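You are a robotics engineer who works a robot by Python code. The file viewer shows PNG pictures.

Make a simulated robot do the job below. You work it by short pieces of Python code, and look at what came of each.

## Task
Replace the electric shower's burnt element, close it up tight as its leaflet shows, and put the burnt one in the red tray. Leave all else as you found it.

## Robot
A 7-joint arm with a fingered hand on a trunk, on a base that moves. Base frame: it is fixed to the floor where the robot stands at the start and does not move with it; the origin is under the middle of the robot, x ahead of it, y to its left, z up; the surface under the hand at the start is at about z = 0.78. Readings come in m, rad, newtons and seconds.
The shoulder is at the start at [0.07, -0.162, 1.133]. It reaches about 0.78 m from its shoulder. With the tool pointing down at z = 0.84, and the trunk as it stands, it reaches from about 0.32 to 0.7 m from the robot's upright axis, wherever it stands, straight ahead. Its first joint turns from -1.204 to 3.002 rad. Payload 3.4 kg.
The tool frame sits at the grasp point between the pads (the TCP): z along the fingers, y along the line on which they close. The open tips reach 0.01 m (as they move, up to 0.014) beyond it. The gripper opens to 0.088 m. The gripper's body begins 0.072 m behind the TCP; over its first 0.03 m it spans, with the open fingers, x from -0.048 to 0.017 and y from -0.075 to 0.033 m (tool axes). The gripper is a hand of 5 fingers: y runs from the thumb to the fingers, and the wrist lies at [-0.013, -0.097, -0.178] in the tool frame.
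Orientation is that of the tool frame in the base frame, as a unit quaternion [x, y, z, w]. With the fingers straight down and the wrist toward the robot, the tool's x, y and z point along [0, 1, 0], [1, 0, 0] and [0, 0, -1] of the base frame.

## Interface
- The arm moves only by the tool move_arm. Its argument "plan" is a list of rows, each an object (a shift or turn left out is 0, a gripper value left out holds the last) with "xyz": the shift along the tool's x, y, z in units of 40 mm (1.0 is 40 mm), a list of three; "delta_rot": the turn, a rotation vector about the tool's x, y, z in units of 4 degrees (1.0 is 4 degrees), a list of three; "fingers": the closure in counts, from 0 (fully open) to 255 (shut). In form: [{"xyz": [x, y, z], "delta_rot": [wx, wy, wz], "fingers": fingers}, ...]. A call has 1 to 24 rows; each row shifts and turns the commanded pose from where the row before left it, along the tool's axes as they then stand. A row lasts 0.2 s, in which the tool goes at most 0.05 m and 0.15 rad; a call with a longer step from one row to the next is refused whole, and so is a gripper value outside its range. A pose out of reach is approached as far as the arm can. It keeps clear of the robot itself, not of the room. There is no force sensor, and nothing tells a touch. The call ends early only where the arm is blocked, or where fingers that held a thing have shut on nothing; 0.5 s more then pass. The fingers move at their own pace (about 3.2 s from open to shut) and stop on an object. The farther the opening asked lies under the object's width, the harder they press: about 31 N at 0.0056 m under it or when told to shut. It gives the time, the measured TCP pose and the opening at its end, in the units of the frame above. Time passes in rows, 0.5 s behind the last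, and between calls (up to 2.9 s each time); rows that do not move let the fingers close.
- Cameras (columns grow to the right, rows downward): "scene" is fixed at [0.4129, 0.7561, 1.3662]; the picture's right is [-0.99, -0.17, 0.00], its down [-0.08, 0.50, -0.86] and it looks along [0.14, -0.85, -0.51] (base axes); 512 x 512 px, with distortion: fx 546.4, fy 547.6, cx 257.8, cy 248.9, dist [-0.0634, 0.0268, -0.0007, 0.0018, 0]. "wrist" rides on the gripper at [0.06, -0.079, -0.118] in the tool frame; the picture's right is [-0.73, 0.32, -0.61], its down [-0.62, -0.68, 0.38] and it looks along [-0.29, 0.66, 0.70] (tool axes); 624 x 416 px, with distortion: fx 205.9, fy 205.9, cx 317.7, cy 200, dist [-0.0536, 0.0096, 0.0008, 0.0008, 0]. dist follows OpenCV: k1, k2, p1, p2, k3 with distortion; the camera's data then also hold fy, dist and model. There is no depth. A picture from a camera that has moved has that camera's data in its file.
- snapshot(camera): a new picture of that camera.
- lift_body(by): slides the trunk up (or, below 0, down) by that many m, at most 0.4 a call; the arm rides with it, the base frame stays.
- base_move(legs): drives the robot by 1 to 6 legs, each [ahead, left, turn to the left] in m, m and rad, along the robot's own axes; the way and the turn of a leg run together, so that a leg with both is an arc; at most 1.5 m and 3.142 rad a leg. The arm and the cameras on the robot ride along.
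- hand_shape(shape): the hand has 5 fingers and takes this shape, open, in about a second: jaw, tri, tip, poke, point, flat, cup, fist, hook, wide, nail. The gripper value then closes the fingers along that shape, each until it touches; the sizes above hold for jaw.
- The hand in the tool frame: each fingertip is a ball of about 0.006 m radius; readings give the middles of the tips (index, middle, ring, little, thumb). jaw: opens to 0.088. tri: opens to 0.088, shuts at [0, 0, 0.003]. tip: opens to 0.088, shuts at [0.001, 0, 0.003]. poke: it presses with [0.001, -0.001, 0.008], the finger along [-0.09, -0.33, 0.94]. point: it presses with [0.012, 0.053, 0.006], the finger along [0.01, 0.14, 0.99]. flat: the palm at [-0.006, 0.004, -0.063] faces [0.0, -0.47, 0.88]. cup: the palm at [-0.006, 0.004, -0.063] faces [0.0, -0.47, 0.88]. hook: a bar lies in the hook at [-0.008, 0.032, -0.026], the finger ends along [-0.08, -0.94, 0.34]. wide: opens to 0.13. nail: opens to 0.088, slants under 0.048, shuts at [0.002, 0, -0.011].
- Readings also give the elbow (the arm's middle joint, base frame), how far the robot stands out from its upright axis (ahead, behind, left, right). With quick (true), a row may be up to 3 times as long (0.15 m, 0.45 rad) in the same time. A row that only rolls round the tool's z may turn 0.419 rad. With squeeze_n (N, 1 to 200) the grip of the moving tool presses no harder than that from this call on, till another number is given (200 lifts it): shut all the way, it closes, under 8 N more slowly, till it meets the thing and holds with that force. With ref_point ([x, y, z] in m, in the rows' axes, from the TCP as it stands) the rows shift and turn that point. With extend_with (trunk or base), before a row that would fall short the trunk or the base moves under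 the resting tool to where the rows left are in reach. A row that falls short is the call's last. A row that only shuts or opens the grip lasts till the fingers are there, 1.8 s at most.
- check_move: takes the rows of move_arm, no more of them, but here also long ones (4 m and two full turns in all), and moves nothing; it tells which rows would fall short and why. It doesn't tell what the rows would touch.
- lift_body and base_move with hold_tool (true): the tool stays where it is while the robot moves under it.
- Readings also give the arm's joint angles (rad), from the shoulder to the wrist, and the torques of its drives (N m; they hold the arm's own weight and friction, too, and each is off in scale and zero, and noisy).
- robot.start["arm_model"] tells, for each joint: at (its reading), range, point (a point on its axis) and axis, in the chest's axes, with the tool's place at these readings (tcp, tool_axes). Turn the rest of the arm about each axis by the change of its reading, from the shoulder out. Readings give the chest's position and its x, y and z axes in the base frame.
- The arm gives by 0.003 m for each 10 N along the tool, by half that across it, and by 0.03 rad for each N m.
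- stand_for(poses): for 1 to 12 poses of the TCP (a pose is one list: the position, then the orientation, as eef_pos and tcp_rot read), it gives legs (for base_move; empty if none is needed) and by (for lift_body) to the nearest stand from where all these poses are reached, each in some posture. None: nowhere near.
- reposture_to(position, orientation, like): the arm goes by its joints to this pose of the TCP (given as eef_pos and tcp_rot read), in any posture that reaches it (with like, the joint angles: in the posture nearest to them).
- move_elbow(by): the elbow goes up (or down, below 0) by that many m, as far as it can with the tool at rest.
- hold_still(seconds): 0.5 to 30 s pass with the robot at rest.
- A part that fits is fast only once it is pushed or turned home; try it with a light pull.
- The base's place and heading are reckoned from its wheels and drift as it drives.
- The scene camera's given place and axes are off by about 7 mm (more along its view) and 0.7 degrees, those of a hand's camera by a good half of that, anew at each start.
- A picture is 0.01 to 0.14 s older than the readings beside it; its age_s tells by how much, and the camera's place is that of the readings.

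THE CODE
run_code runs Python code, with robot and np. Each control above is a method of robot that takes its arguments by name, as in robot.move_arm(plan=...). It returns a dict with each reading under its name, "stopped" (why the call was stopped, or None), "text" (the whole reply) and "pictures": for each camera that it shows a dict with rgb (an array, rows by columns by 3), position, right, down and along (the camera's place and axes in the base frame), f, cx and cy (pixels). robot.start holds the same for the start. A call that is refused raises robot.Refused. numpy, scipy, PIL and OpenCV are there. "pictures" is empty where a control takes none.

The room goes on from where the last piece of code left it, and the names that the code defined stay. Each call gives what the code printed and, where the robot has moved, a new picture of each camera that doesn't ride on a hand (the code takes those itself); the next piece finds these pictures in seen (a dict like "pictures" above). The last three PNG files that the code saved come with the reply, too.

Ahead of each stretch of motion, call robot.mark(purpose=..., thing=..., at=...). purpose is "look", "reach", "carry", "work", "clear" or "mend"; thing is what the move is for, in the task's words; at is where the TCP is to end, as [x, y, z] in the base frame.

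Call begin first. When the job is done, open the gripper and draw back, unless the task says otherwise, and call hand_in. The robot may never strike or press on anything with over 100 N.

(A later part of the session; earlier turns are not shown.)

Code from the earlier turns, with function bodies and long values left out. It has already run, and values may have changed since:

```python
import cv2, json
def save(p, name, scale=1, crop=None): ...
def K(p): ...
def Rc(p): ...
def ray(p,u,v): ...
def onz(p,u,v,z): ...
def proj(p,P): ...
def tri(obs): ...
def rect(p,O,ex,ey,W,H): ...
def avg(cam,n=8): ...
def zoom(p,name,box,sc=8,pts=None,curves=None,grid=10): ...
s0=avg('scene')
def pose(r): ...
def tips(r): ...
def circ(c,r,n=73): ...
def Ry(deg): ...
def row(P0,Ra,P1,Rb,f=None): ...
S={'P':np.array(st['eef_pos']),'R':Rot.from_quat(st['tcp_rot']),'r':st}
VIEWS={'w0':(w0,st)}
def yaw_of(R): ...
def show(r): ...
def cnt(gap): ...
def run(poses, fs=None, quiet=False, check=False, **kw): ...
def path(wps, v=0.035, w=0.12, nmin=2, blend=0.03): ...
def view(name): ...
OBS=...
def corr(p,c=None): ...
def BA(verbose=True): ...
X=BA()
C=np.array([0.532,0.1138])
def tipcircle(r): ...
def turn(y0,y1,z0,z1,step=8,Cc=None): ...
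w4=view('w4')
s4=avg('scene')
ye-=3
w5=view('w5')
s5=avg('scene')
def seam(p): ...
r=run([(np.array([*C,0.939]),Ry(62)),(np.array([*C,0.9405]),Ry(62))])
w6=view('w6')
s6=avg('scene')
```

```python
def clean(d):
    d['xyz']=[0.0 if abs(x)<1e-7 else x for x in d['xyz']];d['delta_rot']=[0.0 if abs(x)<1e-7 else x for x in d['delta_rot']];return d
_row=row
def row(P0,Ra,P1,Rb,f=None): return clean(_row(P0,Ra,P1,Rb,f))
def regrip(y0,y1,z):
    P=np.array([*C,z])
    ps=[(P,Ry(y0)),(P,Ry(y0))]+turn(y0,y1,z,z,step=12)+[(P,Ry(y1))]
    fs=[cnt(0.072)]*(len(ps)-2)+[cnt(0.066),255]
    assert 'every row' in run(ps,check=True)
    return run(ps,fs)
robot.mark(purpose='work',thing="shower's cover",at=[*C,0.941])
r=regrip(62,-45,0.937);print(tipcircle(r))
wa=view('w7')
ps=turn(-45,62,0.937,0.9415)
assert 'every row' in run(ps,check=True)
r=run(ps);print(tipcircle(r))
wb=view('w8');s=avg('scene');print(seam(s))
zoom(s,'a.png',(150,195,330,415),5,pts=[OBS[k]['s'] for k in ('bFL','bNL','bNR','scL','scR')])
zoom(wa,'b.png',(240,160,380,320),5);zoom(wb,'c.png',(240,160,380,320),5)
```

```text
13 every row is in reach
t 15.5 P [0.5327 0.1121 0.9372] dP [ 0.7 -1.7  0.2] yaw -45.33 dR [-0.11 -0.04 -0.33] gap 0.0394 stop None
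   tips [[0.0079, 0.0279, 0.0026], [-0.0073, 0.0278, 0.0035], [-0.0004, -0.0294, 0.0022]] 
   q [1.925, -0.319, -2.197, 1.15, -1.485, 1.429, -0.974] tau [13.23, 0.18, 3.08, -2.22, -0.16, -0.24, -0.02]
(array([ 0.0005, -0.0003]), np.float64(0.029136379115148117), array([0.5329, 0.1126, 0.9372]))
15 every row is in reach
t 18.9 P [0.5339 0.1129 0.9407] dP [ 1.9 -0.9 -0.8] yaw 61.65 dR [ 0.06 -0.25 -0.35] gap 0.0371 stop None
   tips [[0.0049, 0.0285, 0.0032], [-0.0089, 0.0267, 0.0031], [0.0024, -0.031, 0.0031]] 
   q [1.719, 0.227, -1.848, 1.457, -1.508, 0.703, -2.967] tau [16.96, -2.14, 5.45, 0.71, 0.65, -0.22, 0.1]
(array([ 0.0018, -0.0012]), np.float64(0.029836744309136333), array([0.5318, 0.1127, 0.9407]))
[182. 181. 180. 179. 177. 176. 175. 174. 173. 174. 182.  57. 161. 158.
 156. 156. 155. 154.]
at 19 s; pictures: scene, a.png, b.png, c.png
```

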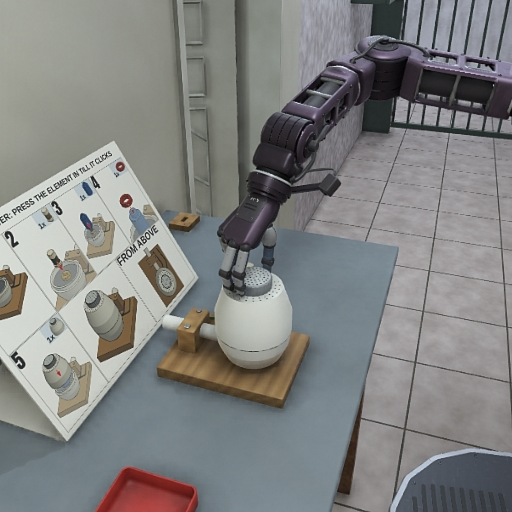

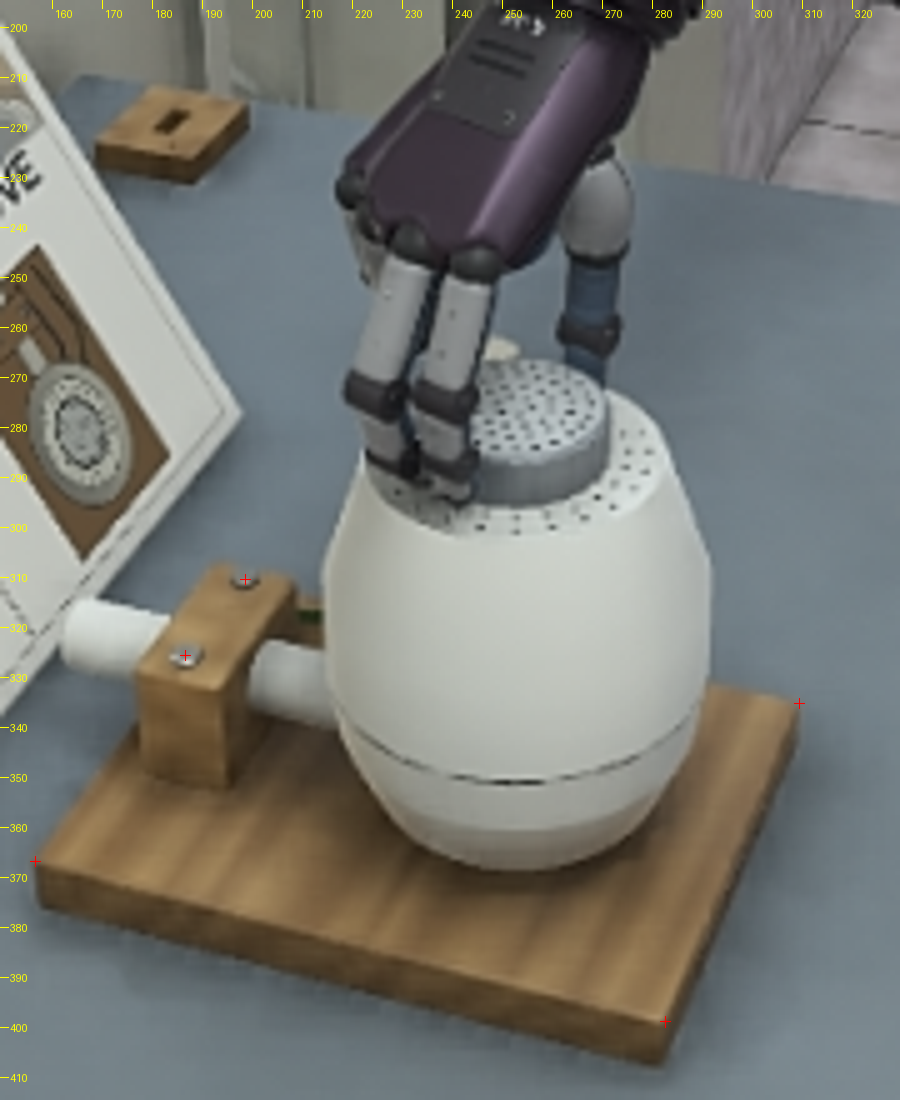

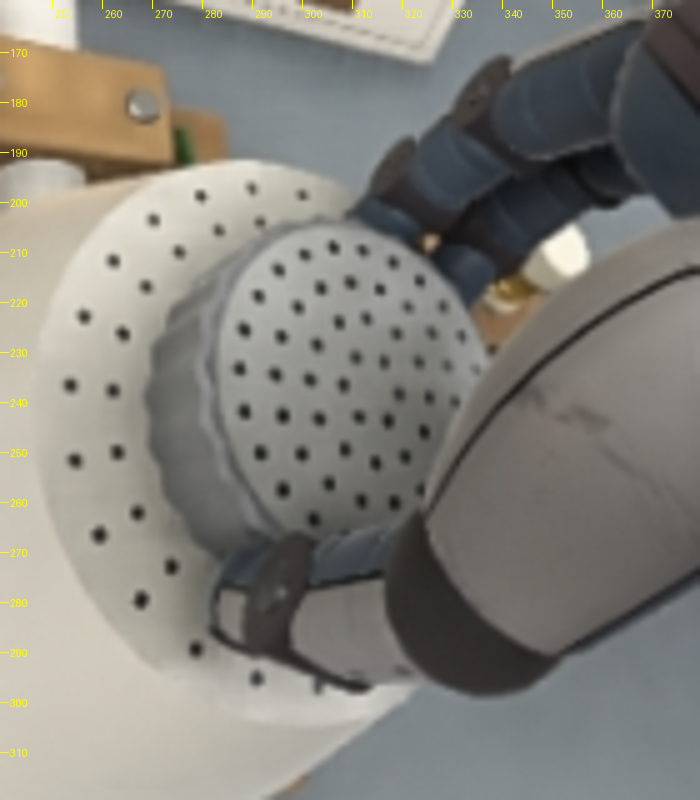

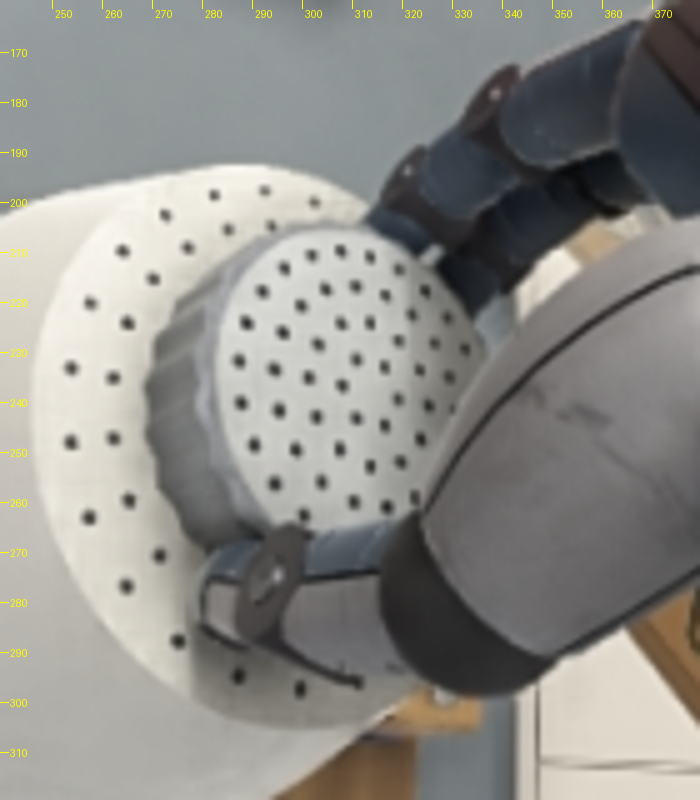

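```python
def knobedge(p):
    g=p['rgb'].astype(float).mean(2)[280:300,250:262];out=[]
    for j in range(g.shape[1]):
        d=np.diff(g[:,j]);k=np.argmax(d[6:])+6;lo,hi=max(k-1,0),min(k+2,len(d));w=np.clip(d[lo:hi],0,None)
        out.append(280.5+(w*np.arange(lo,hi)).sum()/w.sum())
    return np.mean(out)
def rise(p): return (knobedge(s0)-knobedge(p))/0.575
print([round(rise(p),2) for p in (s4,s5,s6,s)])
def stroke(zg,zend,tag):
    r=regrip(62,-45,zg);print(tipcircle(r))
    wa=view(tag+'a')
    ps=turn(-45,62,zg,zend)
    assert 'every row' in run(ps,check=True)
    r=run(ps);print(tipcircle(r))
    wb=view(tag+'b');s=avg('scene');print(seam(s),'rise',rise(s))
    zoom(s,'a.png',(150,195,330,415),5,pts=[OBS[k]['s'] for k in ('bFL','bNL','bNR','scL','scR')])
    zoom(wa,'b.png',(240,160,380,320),5);zoom(wb,'c.png',(240,160,380,320),5)
    return s
robot.mark(purpose='work',thing="shower's cover",at=[*C,0.942])
s=stroke(0.9375,0.942,'w9')
```

```text
[np.float64(0.11), np.float64(0.91), np.float64(0.96), np.float64(1.4)]
13 every row is in reach
t 23.6 P [0.5325 0.1133 0.9391] dP [ 0.5 -0.5  1.6] yaw -45.18 dR [ 0.09 -0.21 -0.18] gap 0.0388 stop None
   tips [[0.008, 0.03, 0.0032], [-0.0088, 0.0286, 0.0025], [0.0, -0.0292, 0.0035]] 
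   q [1.932, -0.325, -2.208, 1.154, -1.475, 1.417, -0.972] tau [13.21, 1.56, 2.9, -2.73, -0.09, 0.08, -0.12]
(array([0.002 , 0.0007]), np.float64(0.02993813132416455), array([0.5344, 0.1142, 0.9391]))
15 every row is in reach
t 27.1 P [0.532  0.113  0.9395] dP [ 0.  -0.8 -2.5] yaw 61.98 dR [-0.03 -0.11 -0.02] gap 0.0368 stop None
   tips [[0.0079, 0.0296, 0.003], [-0.0075, 0.0297, 0.003], [-0.0014, -0.0291, 0.0032]] 
   q [1.721, 0.227, -1.852, 1.461, -1.504, 0.703, -2.972] tau [17.75, -1.19, 6.7, -0.3, 0.18, -0.9, 0.01]
(array([0.    , 0.0008]), np.float64(0.029896321163290385), array([0.5323, 0.1137, 0.9395]))
[182. 181. 180. 179. 177. 176. 175. 174. 173. 174. 179.  71. 160. 158.
 156. 156. 155. 154.] rise 1.609037709048726
at 27 s; pictures: scene, a.png, b.png, c.png
```

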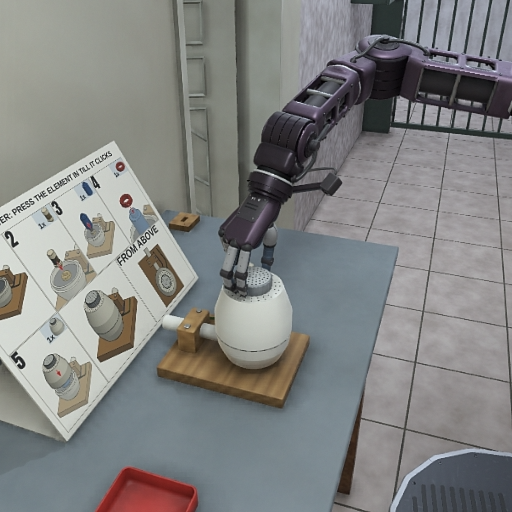

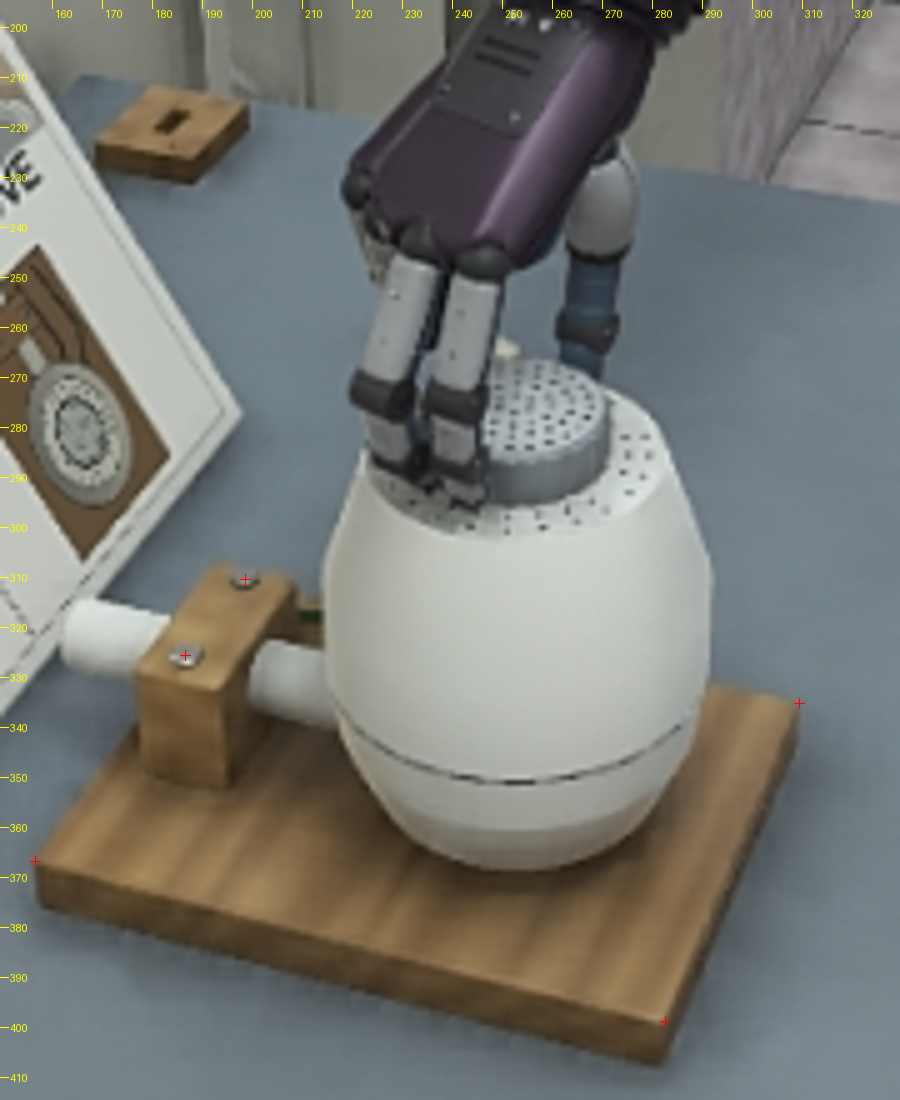

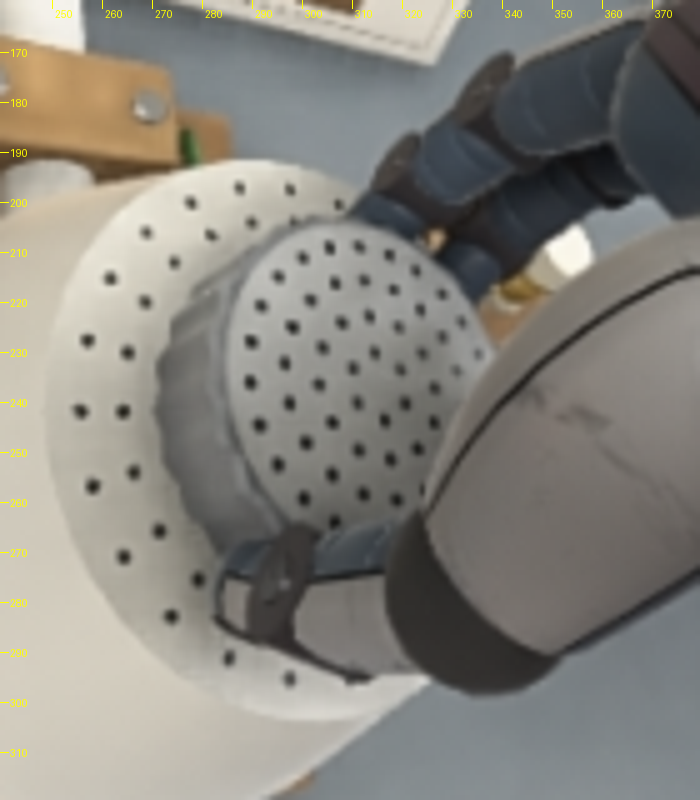

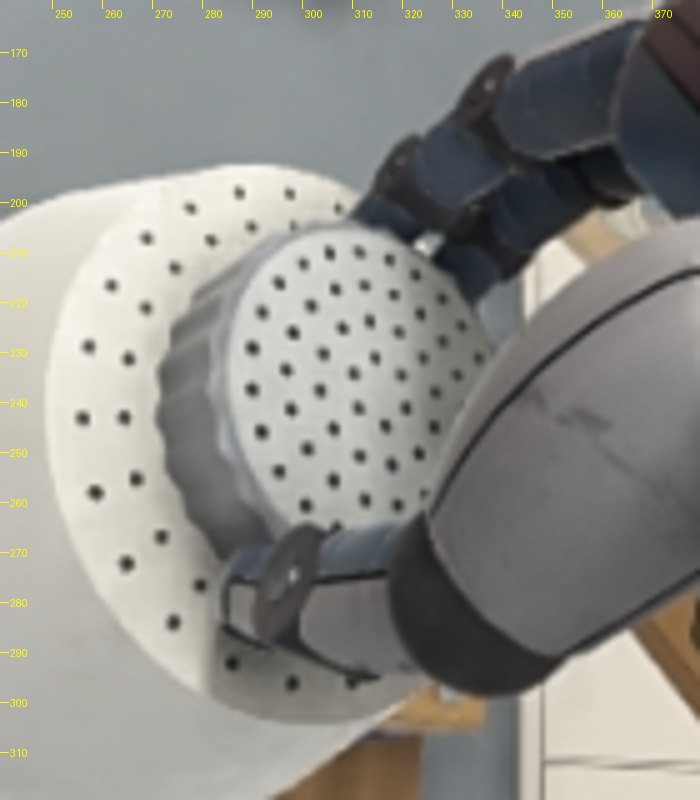

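```python
robot.mark(purpose='work',thing="shower's cover",at=[*C,0.9425])
s=stroke(0.938,0.9425,'w10')
```

```text
13 every row is in reach
t 31.9 P [0.5336 0.1124 0.9368] dP [ 1.6 -1.4 -1.2] yaw -45.44 dR [ 0.24 -0.27 -0.44] gap 0.0389 stop None
   tips [[0.0082, 0.0285, 0.0024], [-0.0089, 0.0268, 0.0029], [-0.0003, -0.0309, 0.0029]] 
   q [1.932, -0.321, -2.204, 1.15, -1.477, 1.421, -0.976] tau [12.38, -0.12, 2.91, -2.1, 0.07, -0.05, -0.01]
(array([ 0.0025, -0.001 ]), np.float64(0.030038401455991893), array([0.5347, 0.1149, 0.9368]))
15 every row is in reach
t 35.3 P [0.5337 0.1154 0.9386] dP [ 1.7  1.6 -3.9] yaw 61.65 dR [ 0.19 -0.17 -0.35] gap 0.0364 stop None
   tips [[0.0072, 0.0269, 0.003], [-0.01, 0.0274, 0.0026], [-0.0019, -0.0312, 0.0031]] 
   q [1.716, 0.229, -1.843, 1.463, -1.515, 0.707, -2.962] tau [16.19, 0.52, 4.67, -1.24, 0.1, 0.34, -0.15]
(array([-0.0022, -0.0014]), np.float64(0.02981608432336329), array([0.535 , 0.1131, 0.9386]))
[182. 181. 180. 179. 177. 176. 175. 174. 173. 174. 160.  99. 160. 157.
 156. 155. 155. 154.] rise 2.215230693119121
at 35 s; pictures: scene, a.png, b.png, c.png
```

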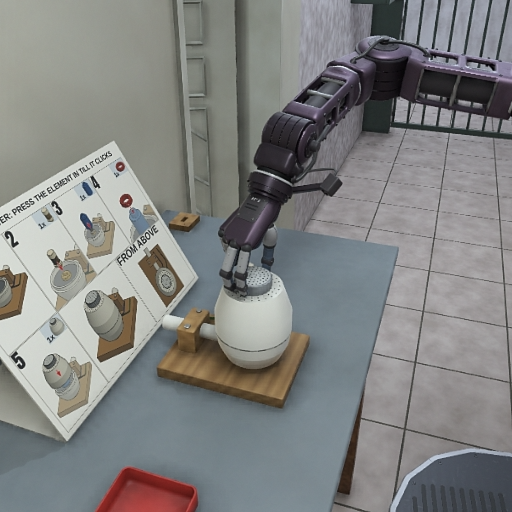

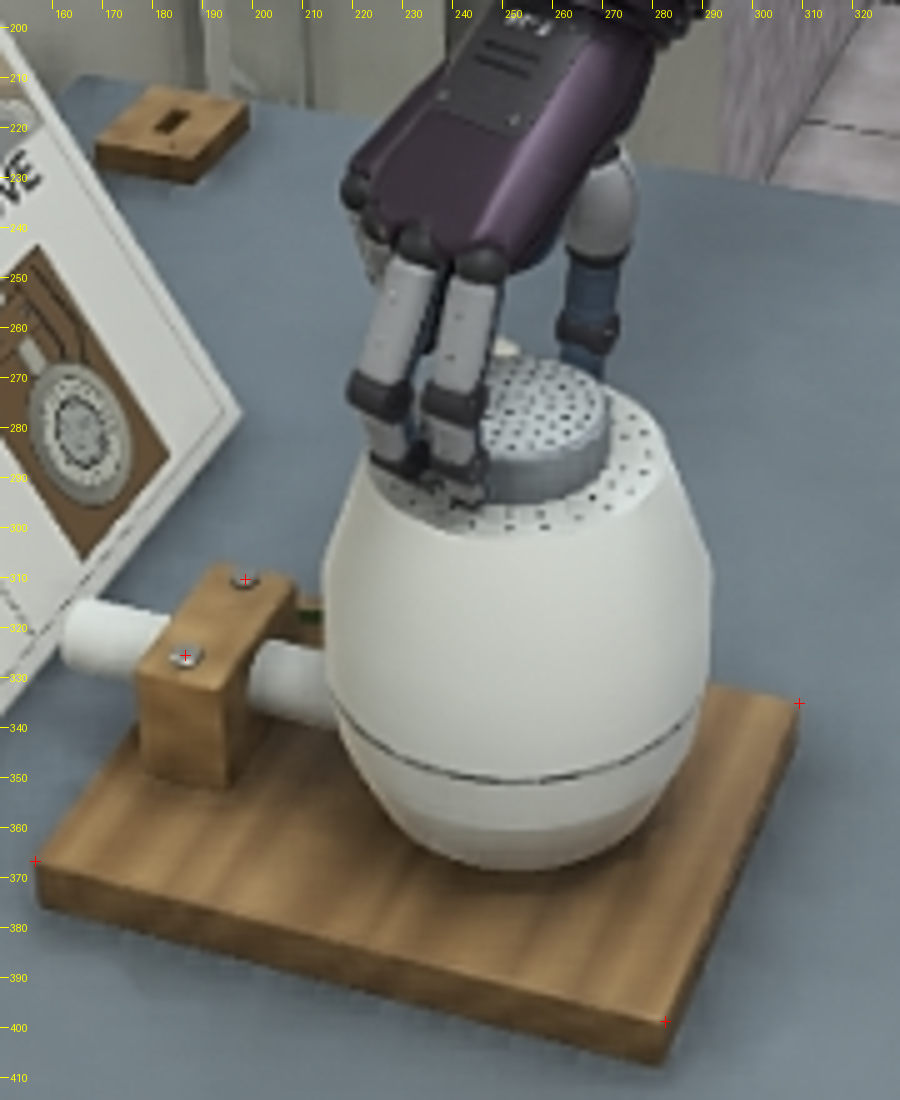

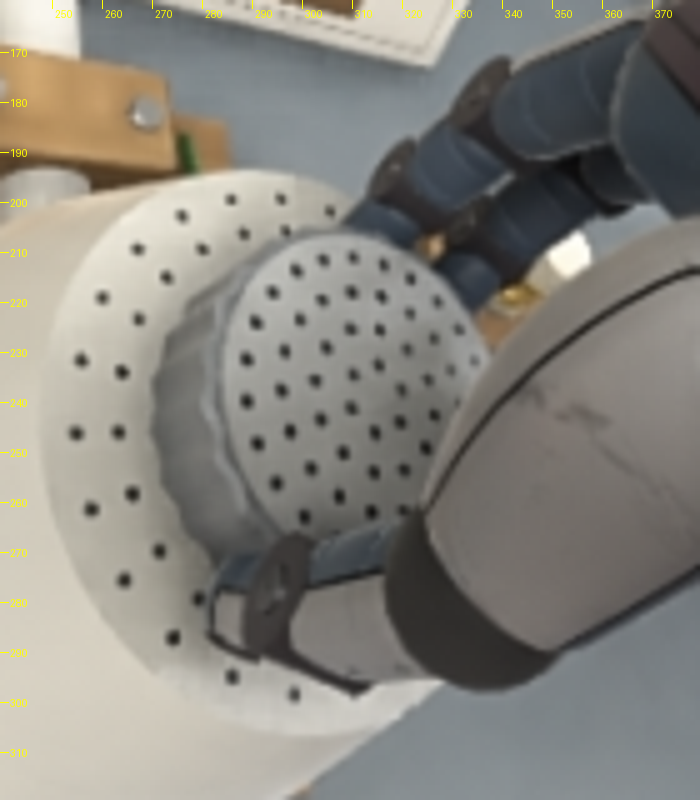

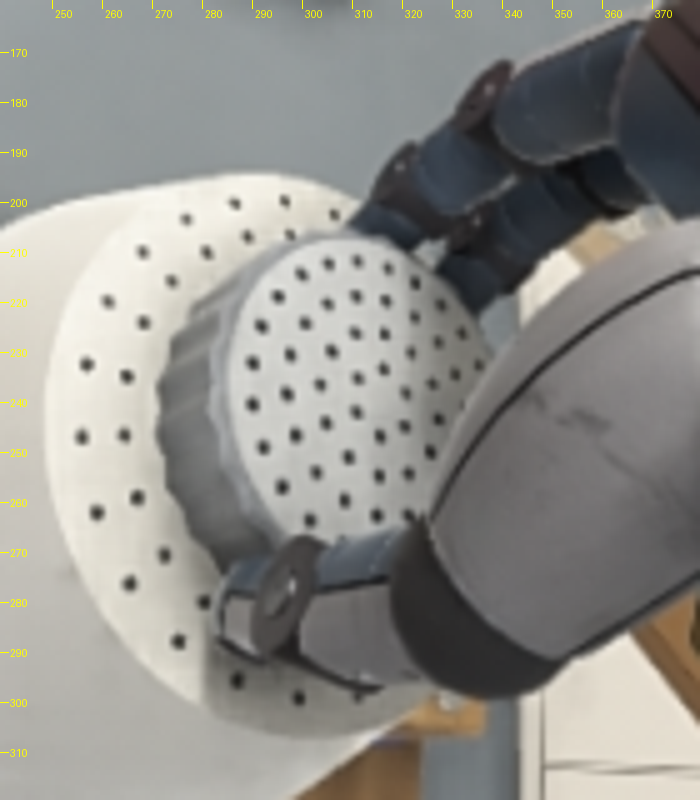

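```python
robot.mark(purpose='work',thing="shower's cover",at=[*C,0.944])
s=stroke(0.9395,0.944,'w11')
```

```text
13 every row is in reach
t 39.8 P [0.5308 0.1144 0.938 ] dP [-1.2  0.6 -1.5] yaw -44.97 dR [-0.06 -0.15  0.03] gap 0.0382 stop None
   tips [[0.0084, 0.0286, 0.0034], [-0.008, 0.0302, 0.0032], [0.0002, -0.0284, 0.0027]] 
   q [1.934, -0.323, -2.204, 1.155, -1.477, 1.417, -0.976] tau [13.7, 2.05, 2.32, -3.24, -0.54, 0.45, -0.09]
(array([-0.0026,  0.0011]), np.float64(0.029616290882942986), array([0.5298, 0.1118, 0.938 ]))
15 every row is in reach
t 43.2 P [0.5317 0.1119 0.94  ] dP [-0.3 -1.9 -4. ] yaw 61.76 dR [ 0.    0.   -0.24] gap 0.0371 stop None
   tips [[0.0078, 0.029, 0.0038], [-0.0065, 0.03, 0.0028], [0.001, -0.0286, 0.0029]] 
   q [1.721, 0.23, -1.843, 1.463, -1.504, 0.712, -2.971] tau [18.99, -0.48, 7.05, -1.06, 0.11, -0.91, 0.05]
(array([-0.0014,  0.0009]), np.float64(0.02957262969913643), array([0.5333, 0.112 , 0.94  ]))
[182. 180. 179. 178. 177. 176. 174. 173. 173. 179. 113.  74. 162. 158.
 156. 155. 154. 153.] rise 2.602675225401408
at 43 s; pictures: scene, a.png, b.png, c.png
```

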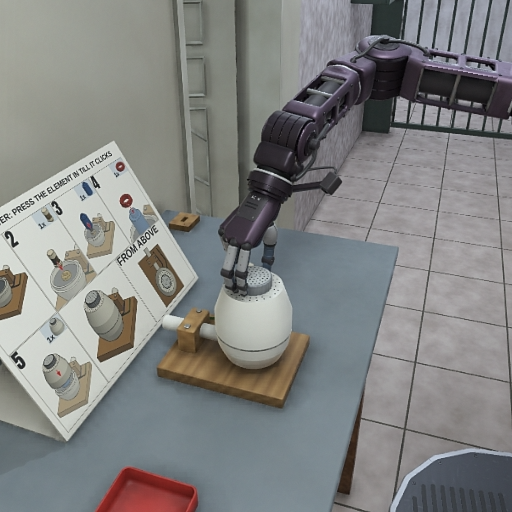

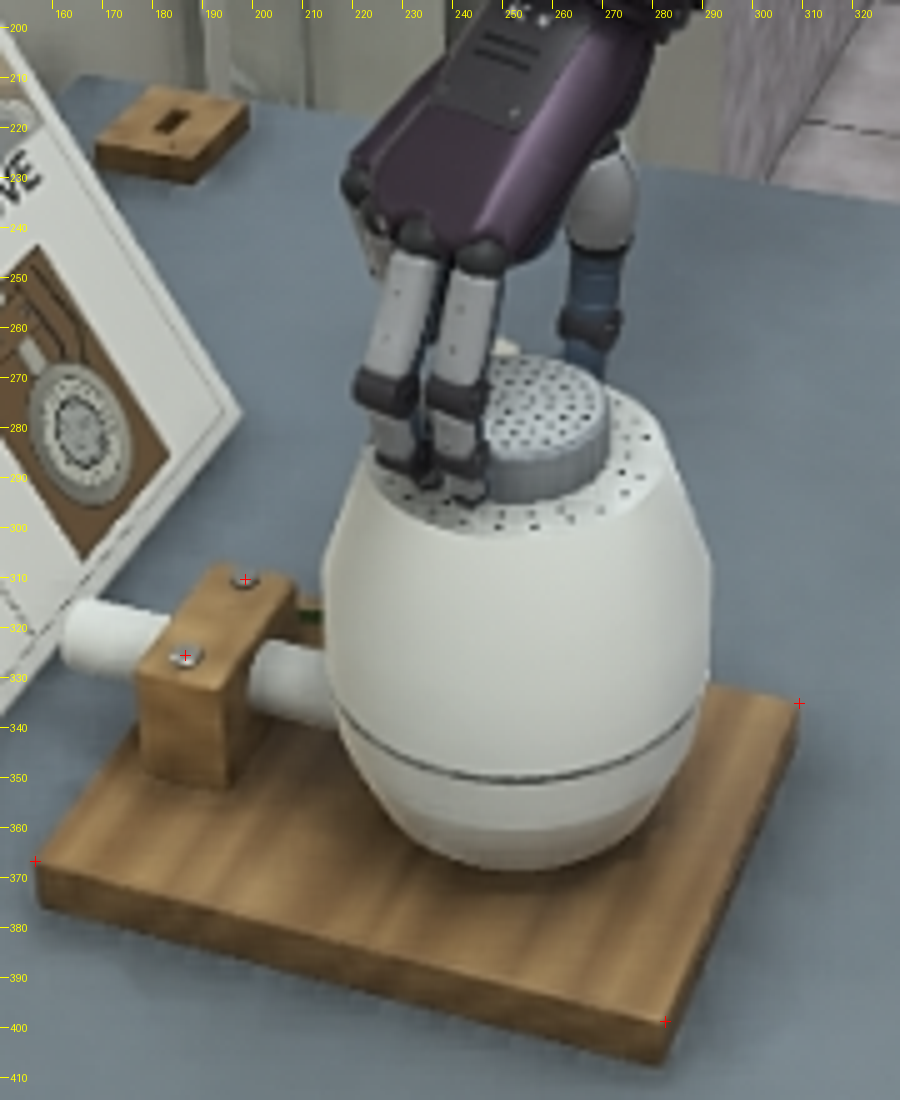

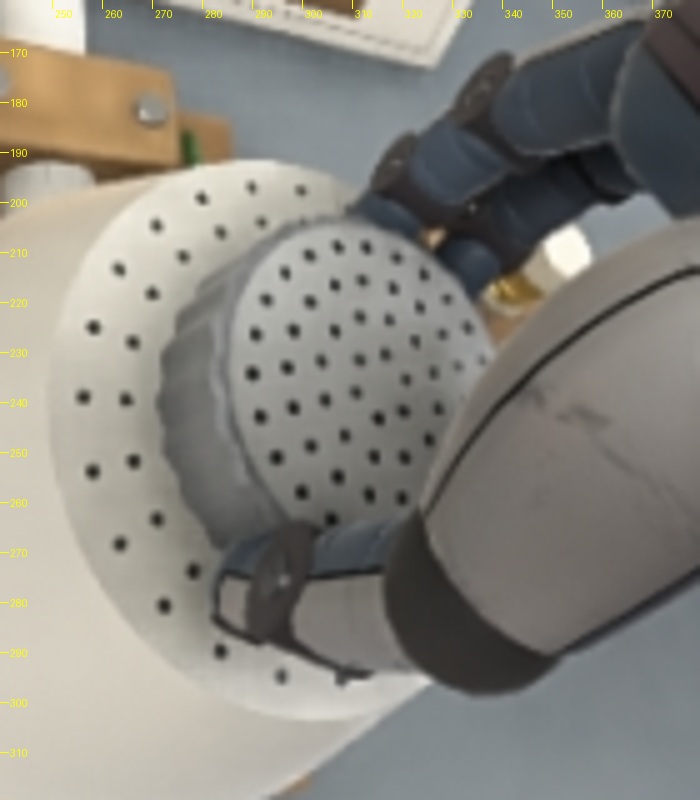

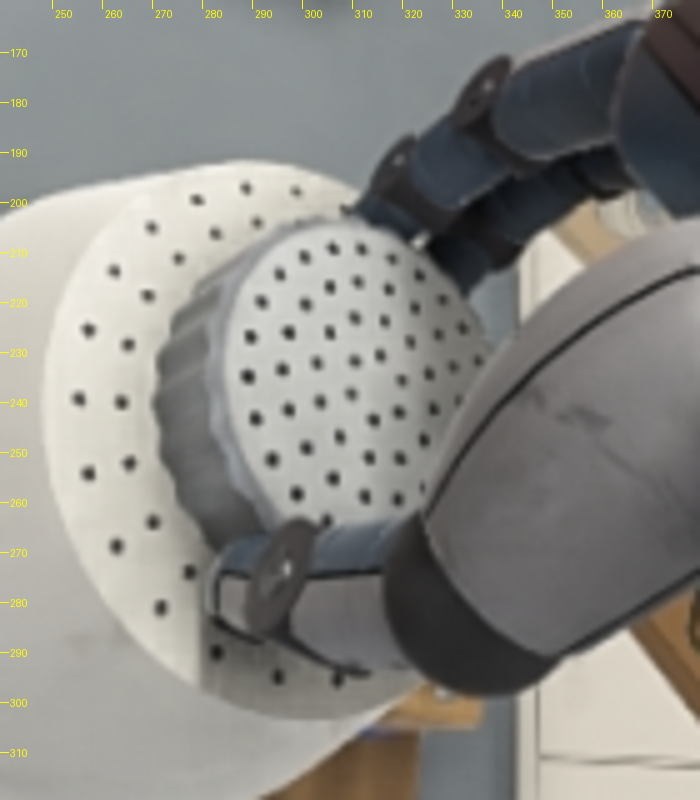

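```python
robot.mark(purpose='work',thing="shower's cover",at=[*C,0.944])
s=stroke(0.940,0.9445,'w12')
```

```text
13 every row is in reach
t 46.7 P [0.5307 0.1155 0.9398] dP [-1.3  1.7 -0.2] yaw -45.33 dR [ 0.19 -0.17 -0.33] gap 0.0395 stop None
   tips [[0.008, 0.0305, 0.0041], [-0.0076, 0.0312, 0.0026], [0.0007, -0.0275, 0.0029]] 
   q [1.936, -0.33, -2.211, 1.15, -1.466, 1.417, -0.97] tau [12.91, 1.24, 2.14, -3.32, -0.52, 0.15, -0.03]
(array([-0.0011,  0.0022]), np.float64(0.029737919453600173), array([0.5315, 0.1132, 0.9398]))
15 every row is in reach
t 50.2 P [0.5334 0.1118 0.9393] dP [ 1.4 -2.  -5.2] yaw 61.98 dR [-0.08 -0.33 -0.02] gap 0.0376 stop None
   tips [[0.0072, 0.0303, 0.003], [-0.0086, 0.0302, 0.0032], [0.001, -0.0274, 0.0035]] 
   q [1.721, 0.23, -1.845, 1.464, -1.51, 0.71, -2.969] tau [19.34, -1.15, 7.89, -1.41, 0.09, -1.47, 0.08]
(array([-0.0005,  0.0019]), np.float64(0.029385905115839207), array([0.5348, 0.1133, 0.9393]))
[181. 180. 179. 178. 176. 175. 174. 173. 173. 181.  86.  85. 162. 157.
 155. 155. 155. 153.] rise 3.0267626225609887
at 50 s; pictures: scene, a.png, b.png, c.png
```

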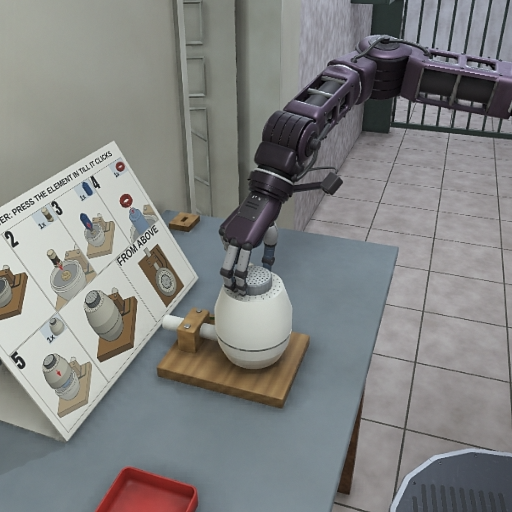

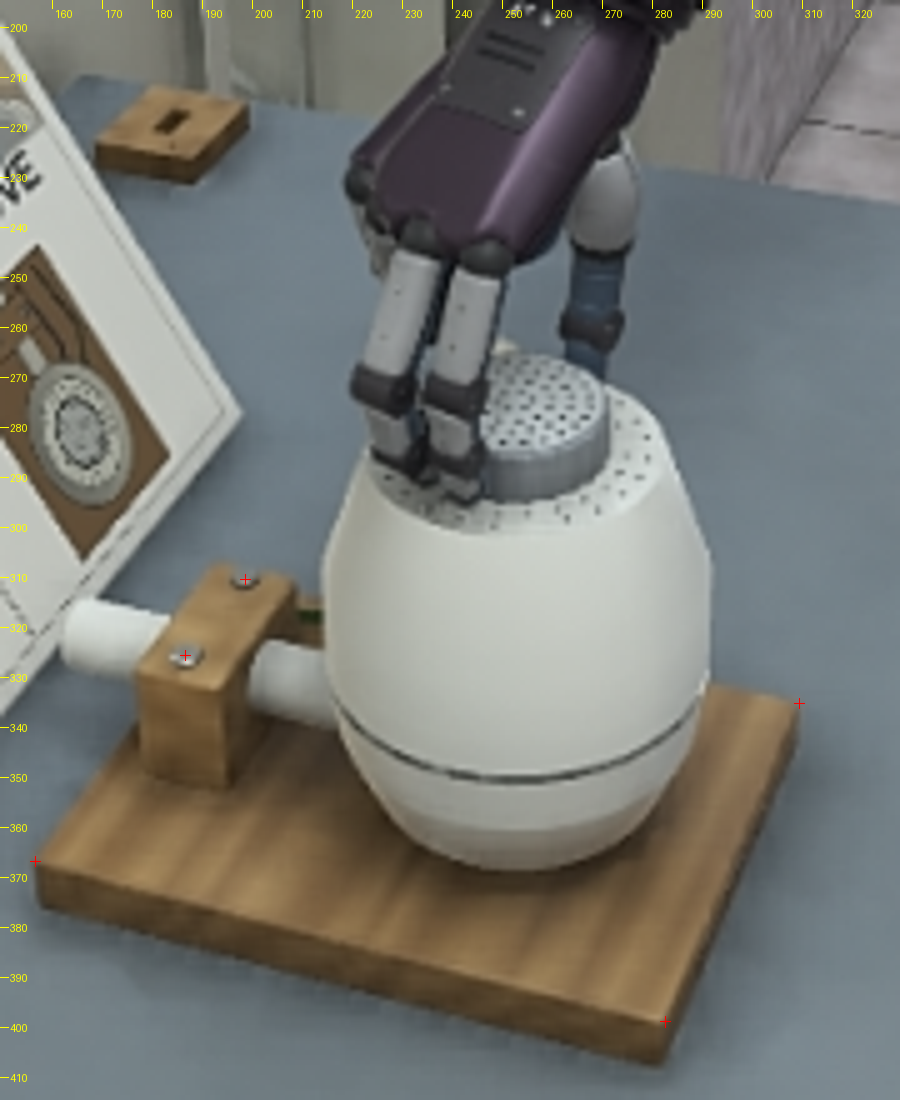

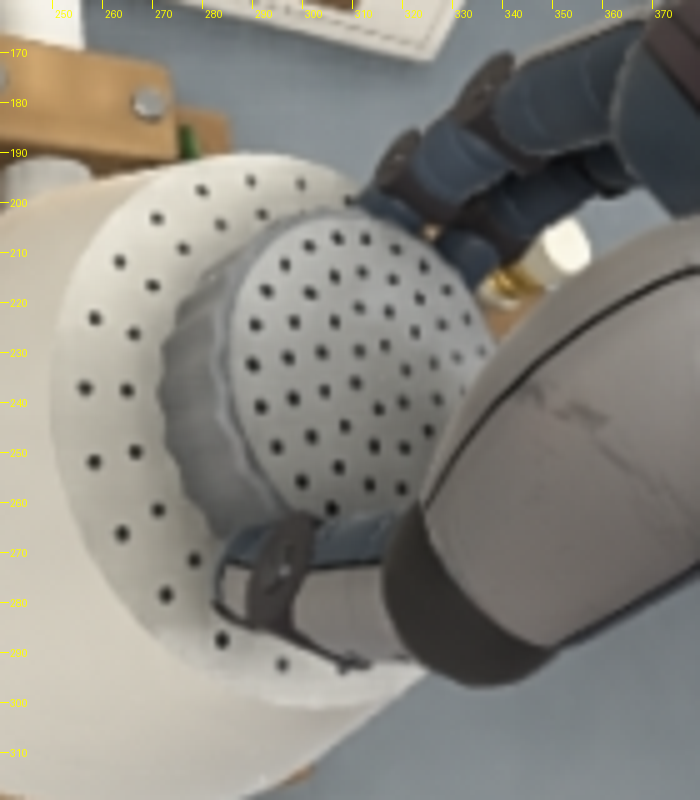

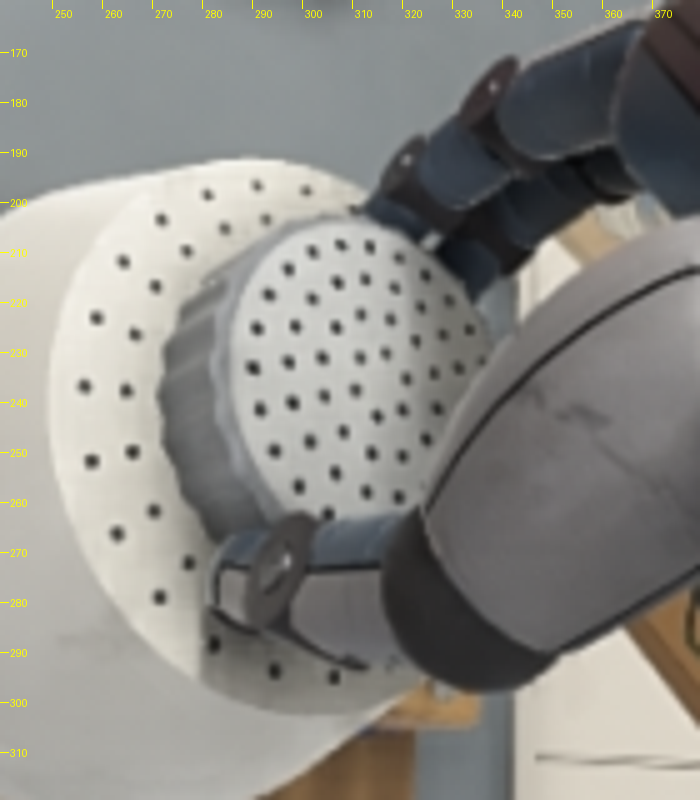

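```python
def topview(p,c,z,half=0.035,n=281):
    O=np.array([c[0]+half,c[1]+half,z])
    return rect(p,O,np.array([0,-2*half,0]),np.array([-2*half,0,0]),n,n)
from scipy import ndimage as ndi
def holes(p,z,c=None):
    c=C if c is None else c
    q=corr(p);g=cv2.cvtColor(topview(q,c,z),cv2.COLOR_RGB2GRAY).astype(float)
    d=(ndi.gaussian_filter(g,6)-ndi.gaussian_filter(g,2))/ndi.gaussian_filter(g,6)
    m=(d==ndi.maximum_filter(d,13))&(d>0.13);v,u=np.nonzero(m)
    return np.stack([c[0]+0.035-v*0.00025,c[1]+0.035-u*0.00025],1)
def phase(p,z,c=None):
    c=C if c is None else c
    H=holes(p,z,c);best=None
    for dx in np.arange(-.006,.0061,.0005):
        for dy in np.arange(-.006,.0061,.0005):
            cc=c+[dx,dy];d=np.linalg.norm(H-cc,axis=1);i=np.argsort(d)[:6]
            if best is None or d[i].std()<best[0]: best=(d[i].std(),i)
    h=H[best[1]];cc=h.mean(0);a=np.arctan2(*(h-cc).T[::-1])
    return cc,np.linalg.norm(h-cc,axis=1).mean(),np.degrees(np.angle(np.exp(6j*a).sum()))/6%60
for k,dz in [('w1',0),('w2',0),('w3',0),('w4',.1),('w5',.9),('w6',.9),('w7',.6),('w8',1.4),('w9a',1),('w9b',1.7),('w10a',1.4),('w10b',2.2),('w11a',1.9),('w11b',2.6),('w12a',2.3),('w12b',3)]:
    print(k,phase(VIEWS[k][0],0.9408+dz/1000))
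```

```text
w1 (array([0.532 , 0.1133]), np.float64(0.005062858934923627), np.float64(21.00993715506487))
w2 (array([0.5309, 0.114 ]), np.float64(0.005039082643582639), np.float64(20.46964755981575))
w3 (array([0.531, 0.113]), np.float64(0.005023722806813927), np.float64(21.160000108311895))
w4 (array([0.5325, 0.1125]), np.float64(0.005079621721743324), np.float64(38.33012610241926))
w5 (array([0.5359, 0.1129]), np.float64(0.00504405609380013), np.float64(4.829319777542627))
w6 (array([0.5343, 0.1132]), np.float64(0.005026089660585639), np.float64(6.8717196260060724))
w7 (array([0.5306, 0.1122]), np.float64(0.005038794223575488), np.float64(12.823015596420815))
w8 (array([0.5345, 0.1125]), np.float64(0.005001620991750119), np.float64(56.19224309686366))
w9a (array([0.5325, 0.1143]), np.float64(0.005039857399884226), np.float64(49.0795957661368))
w9b (array([0.5325, 0.1133]), np.float64(0.0050213970075682875), np.float64(36.39730768508832))
w10a (array([0.5311, 0.1118]), np.float64(0.005085951457889641), np.float64(34.790575302224326))
w10b (array([0.5338, 0.1129]), np.float64(0.004999763734861959), np.float64(21.77594693088921))
w11a (array([0.5325, 0.1117]), np.float64(0.004988333152458523), np.float64(32.2709363723382))
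w11b (array([0.5348, 0.1131]), np.float64(0.005027458276927444), np.float64(18.886028091989935))
w12a (array([0.5318, 0.1121]), np.float64(0.005120287260126133), np.float64(30.8744605742349))
w12b (array([0.5336, 0.1127]), np.float64(0.004967112579050317), np.float64(16.732773631746383))
at 50 s; pictures: none, as the robot has not moved
```

```python
def regrip(y0,y1,z):
    P0=S['P'].copy();P=np.array([*C,z])
    r=run([(P0,S['R'])],cnt(0.072))
    if r['finger_gap']<0.066: r=run([(P0,S['R'])]*2,cnt(0.072))
    ps=turn(y0,y1,P0[2],z,step=8.4)+[(P,Ry(y1))]
    fs=[cnt(0.072)]*(len(ps)-2)+[cnt(0.066),255]
    assert 'every row' in run(ps,check=True)
    return run(ps,fs)
robot.mark(purpose='work',thing="shower's cover",at=[*C,0.946])
s=stroke(0.941,0.9455,'w13')
print(phase(VIEWS['w13a'][0],0.9438),phase(VIEWS['w13b'][0],0.9408+rise(s)/1000))
```

```text
t 52.4 P [0.5324 0.1151 0.9414] dP [ 0.4  1.3 -3.1] yaw 61.76 dR [ 0.06 -0.25 -0.24] gap 0.0738 stop None
   tips [[0.0077, 0.042, 0.0039], [-0.0069, 0.0416, 0.0045], [0.0004, -0.0427, 0.0023]] 
   q [1.719, 0.227, -1.841, 1.459, -1.51, 0.712, -2.967] tau [16.76, -0.6, 5.12, -1.12, -0.11, -0.34, 0.01]
15 every row is in reach
t 56.3 P [0.5306 0.1154 0.9401] dP [-1.4  1.6 -0.9] yaw -45.59 dR [ 0.09 -0.21 -0.59] gap 0.0383 stop None
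   tips [[0.0082, 0.0296, 0.0033], [-0.008, 0.03, 0.003], [-0.0001, -0.0285, 0.0026]] 
   q [1.939, -0.333, -2.218, 1.145, -1.456, 1.412, -0.974] tau [12.69, 0.94, 2.34, -2.9, -0.18, 0.22, -0.07]
(array([-0.0006,  0.0012]), np.float64(0.029719418690702815), array([0.531 , 0.1141, 0.9401]))
15 every row is in reach
t 59.7 P [0.5318 0.113  0.9415] dP [-0.2 -0.8 -4. ] yaw 62.09 dR [0.14 0.08 0.09] gap 0.0364 stop None
   tips [[0.0079, 0.0282, 0.0044], [-0.0075, 0.0294, 0.003], [-0.0007, -0.0286, 0.0029]] 
   q [1.721, 0.227, -1.841, 1.456, -1.492, 0.714, -2.981] tau [18.5, -1.13, 7.11, -1.91, 0.0, -1.2, 0.01]
(array([-0.002 ,  0.0006]), np.float64(0.0292755408142831), array([0.5339, 0.1126, 0.9415]))
[181. 180. 179. 178. 176. 175. 173. 173. 175. 160.  87.  88. 161. 157.
 156. 155. 155. 153.] rise 3.9933828329570966
(array([0.531 , 0.1128]), np.float64(0.005068926840175414), np.float64(48.977625398471844)) (array([0.532 , 0.1129]), np.float64(0.004969796402690797), np.float64(38.27070354986577))
at 60 s; pictures: scene, a.png, b.png, c.png
```

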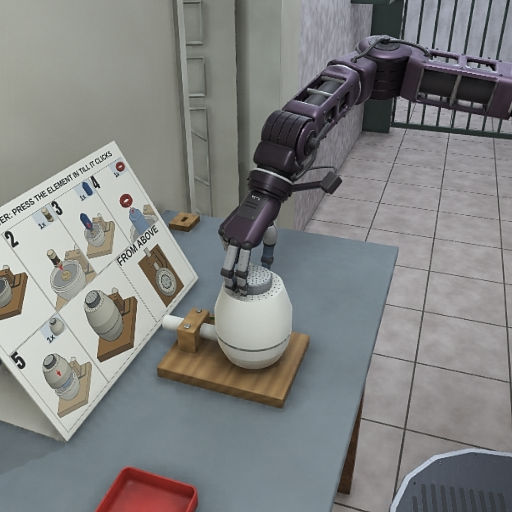

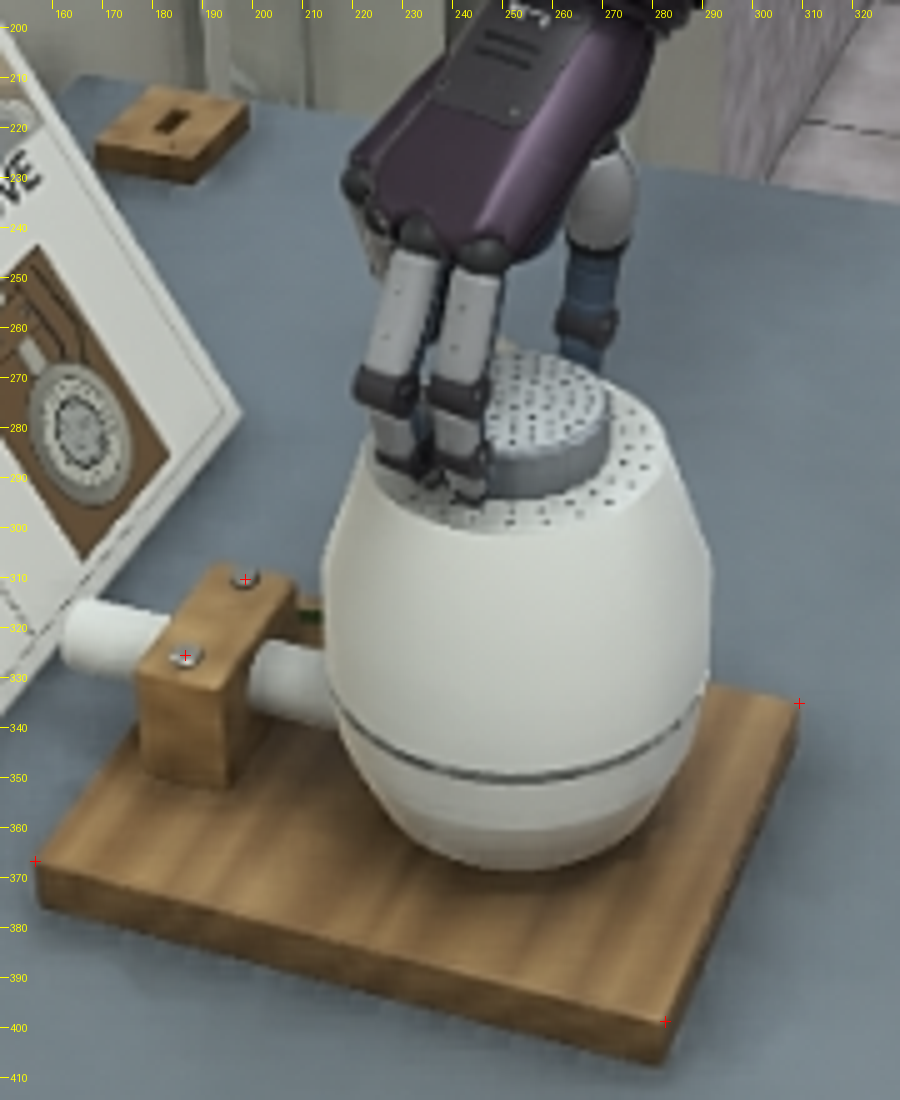

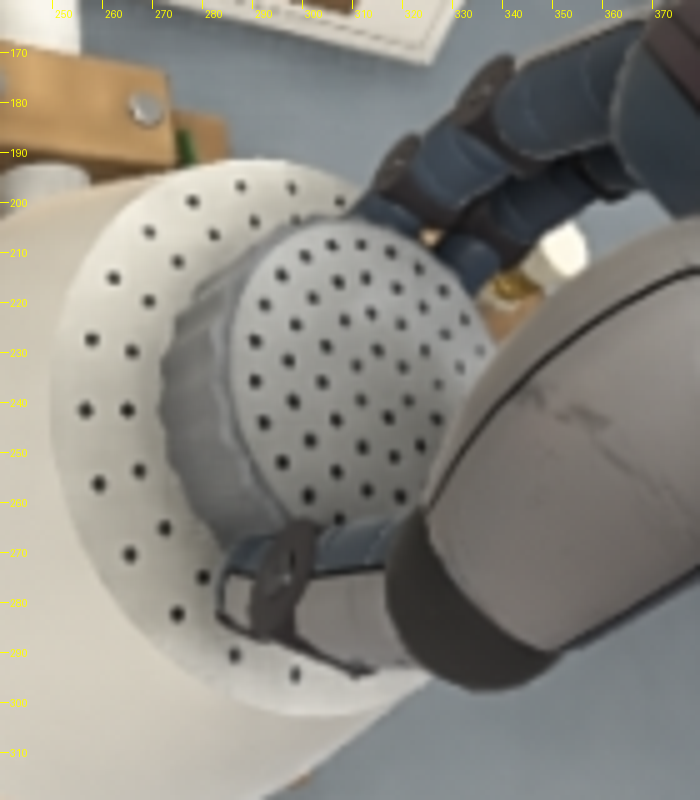

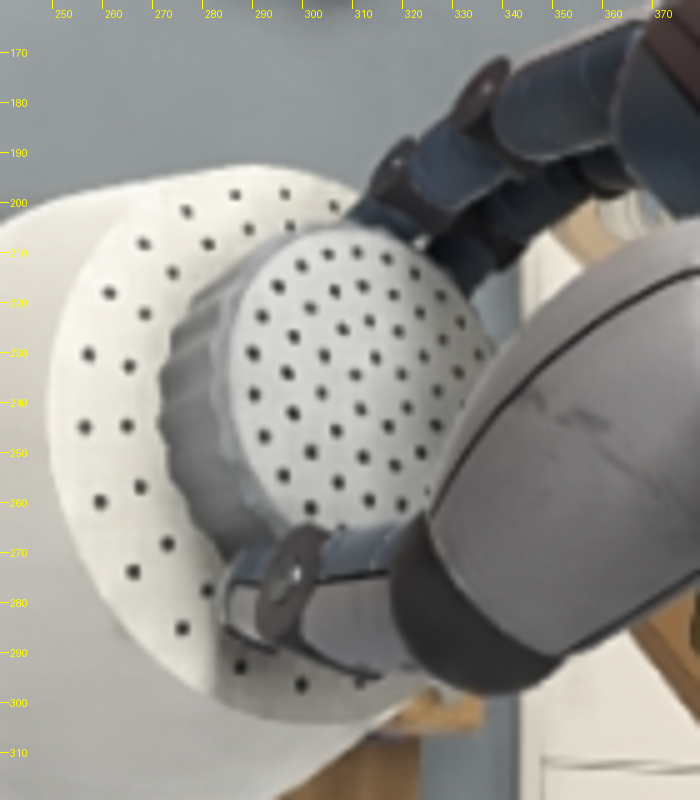

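```python
def ph(tag,dz):
    p=view(tag);o=phase(p,0.9408+dz/1000);print(tag,'phase',o[0],round(o[2],1));return o[2]
def swing(y0,y1,z,hop=0.007):
    ps=turn(y0,y1,S['P'][2],z,step=8.4);n=len(ps)
    ps=[(P+[0,0,hop*min(1,(i+1)/2,(n-1-i)/2)],R) for i,(P,R) in enumerate(ps)]
    assert 'every row' in run(ps,check=True)
    return run(ps)
robot.mark(purpose='work',thing="shower's cover",at=[*C,0.947])
r=run([(S['P'],S['R'])],cnt(0.074));ph('w14o',4)
r=swing(62,-44,0.942);ph('w14s',4)
r=run([(S['P'],S['R'])],255);ph('w14a',4)
ps=turn(-44,62,0.942,0.947)
assert 'every row' in run(ps,check=True)
r=run(ps);s=avg('scene');print(seam(s),rise(s));ph('w14b',rise(s))
zoom(s,'a.png',(150,195,330,415),5,pts=[OBS[k]['s'] for k in ('bFL','bNL','bNR','scL','scR')])
```

```text
t 61.3 P [0.5324 0.1132 0.9423] dP [ 0.4 -0.6 -3.2] yaw 61.87 dR [ 0.06  0.22 -0.13] gap 0.076 stop None
   tips [[0.0068, 0.0419, 0.0048], [-0.0073, 0.0433, 0.0031], [0.0007, -0.0434, 0.0032]] 
   q [1.721, 0.227, -1.838, 1.452, -1.489, 0.719, -2.983] tau [16.58, -0.58, 4.85, -1.3, -0.07, -0.34, -0.01]
w14o phase [0.5328 0.1136] 38.2
14 every row is in reach
t 64.7 P [0.5315 0.1138 0.9402] dP [-0.5  0.  -1.8] yaw -44.20 dR [-0.38 -0.28 -0.2 ] gap 0.0743 stop None
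   tips [[0.0074, 0.0429, 0.0035], [-0.0073, 0.0433, 0.0031], [-0.0002, -0.0439, 0.0022]] 
   q [1.929, -0.316, -2.189, 1.161, -1.499, 1.431, -0.981] tau [13.66, 1.73, 2.73, -2.5, -0.09, 0.16, -0.02]
w14s phase [0.532  0.1135] 36.2
t 67.2 P [0.5305 0.1137 0.9406] dP [-1.5 -0.1 -1.4] yaw -44.20 dR [-0.06 -0.15 -0.2 ] gap 0.0396 stop None
   tips [[0.0071, 0.0308, 0.0039], [-0.0065, 0.0298, 0.003], [-0.0004, -0.0282, 0.0025]] 
   q [1.93, -0.312, -2.185, 1.168, -1.499, 1.428, -0.981] tau [13.43, 1.6, 2.47, -3.04, -0.4, 0.08, 0.01]
w14a phase [0.5315 0.1138] 35.8
15 every row is in reach
t 70.7 P [0.5321 0.1109 0.9424] dP [ 0.1 -2.9 -4.6] yaw 61.65 dR [ 0.06 -0.25 -0.35] gap 0.0374 stop None
   tips [[0.0072, 0.0299, 0.0035], [-0.0065, 0.0298, 0.003], [-0.0004, -0.0282, 0.0025]] 
   q [1.714, 0.234, -1.831, 1.466, -1.524, 0.721, -2.96] tau [18.07, -3.01, 7.75, -0.11, 0.6, -1.54, 0.2]
[181. 180. 179. 177. 176. 174. 173. 173. 179. 111.  89.  95. 161. 157.
 156. 155. 155. 152.] 4.321311046975276
w14b phase [0.5338 0.1122] 21.3
at 71 s; pictures: scene, a.png
```

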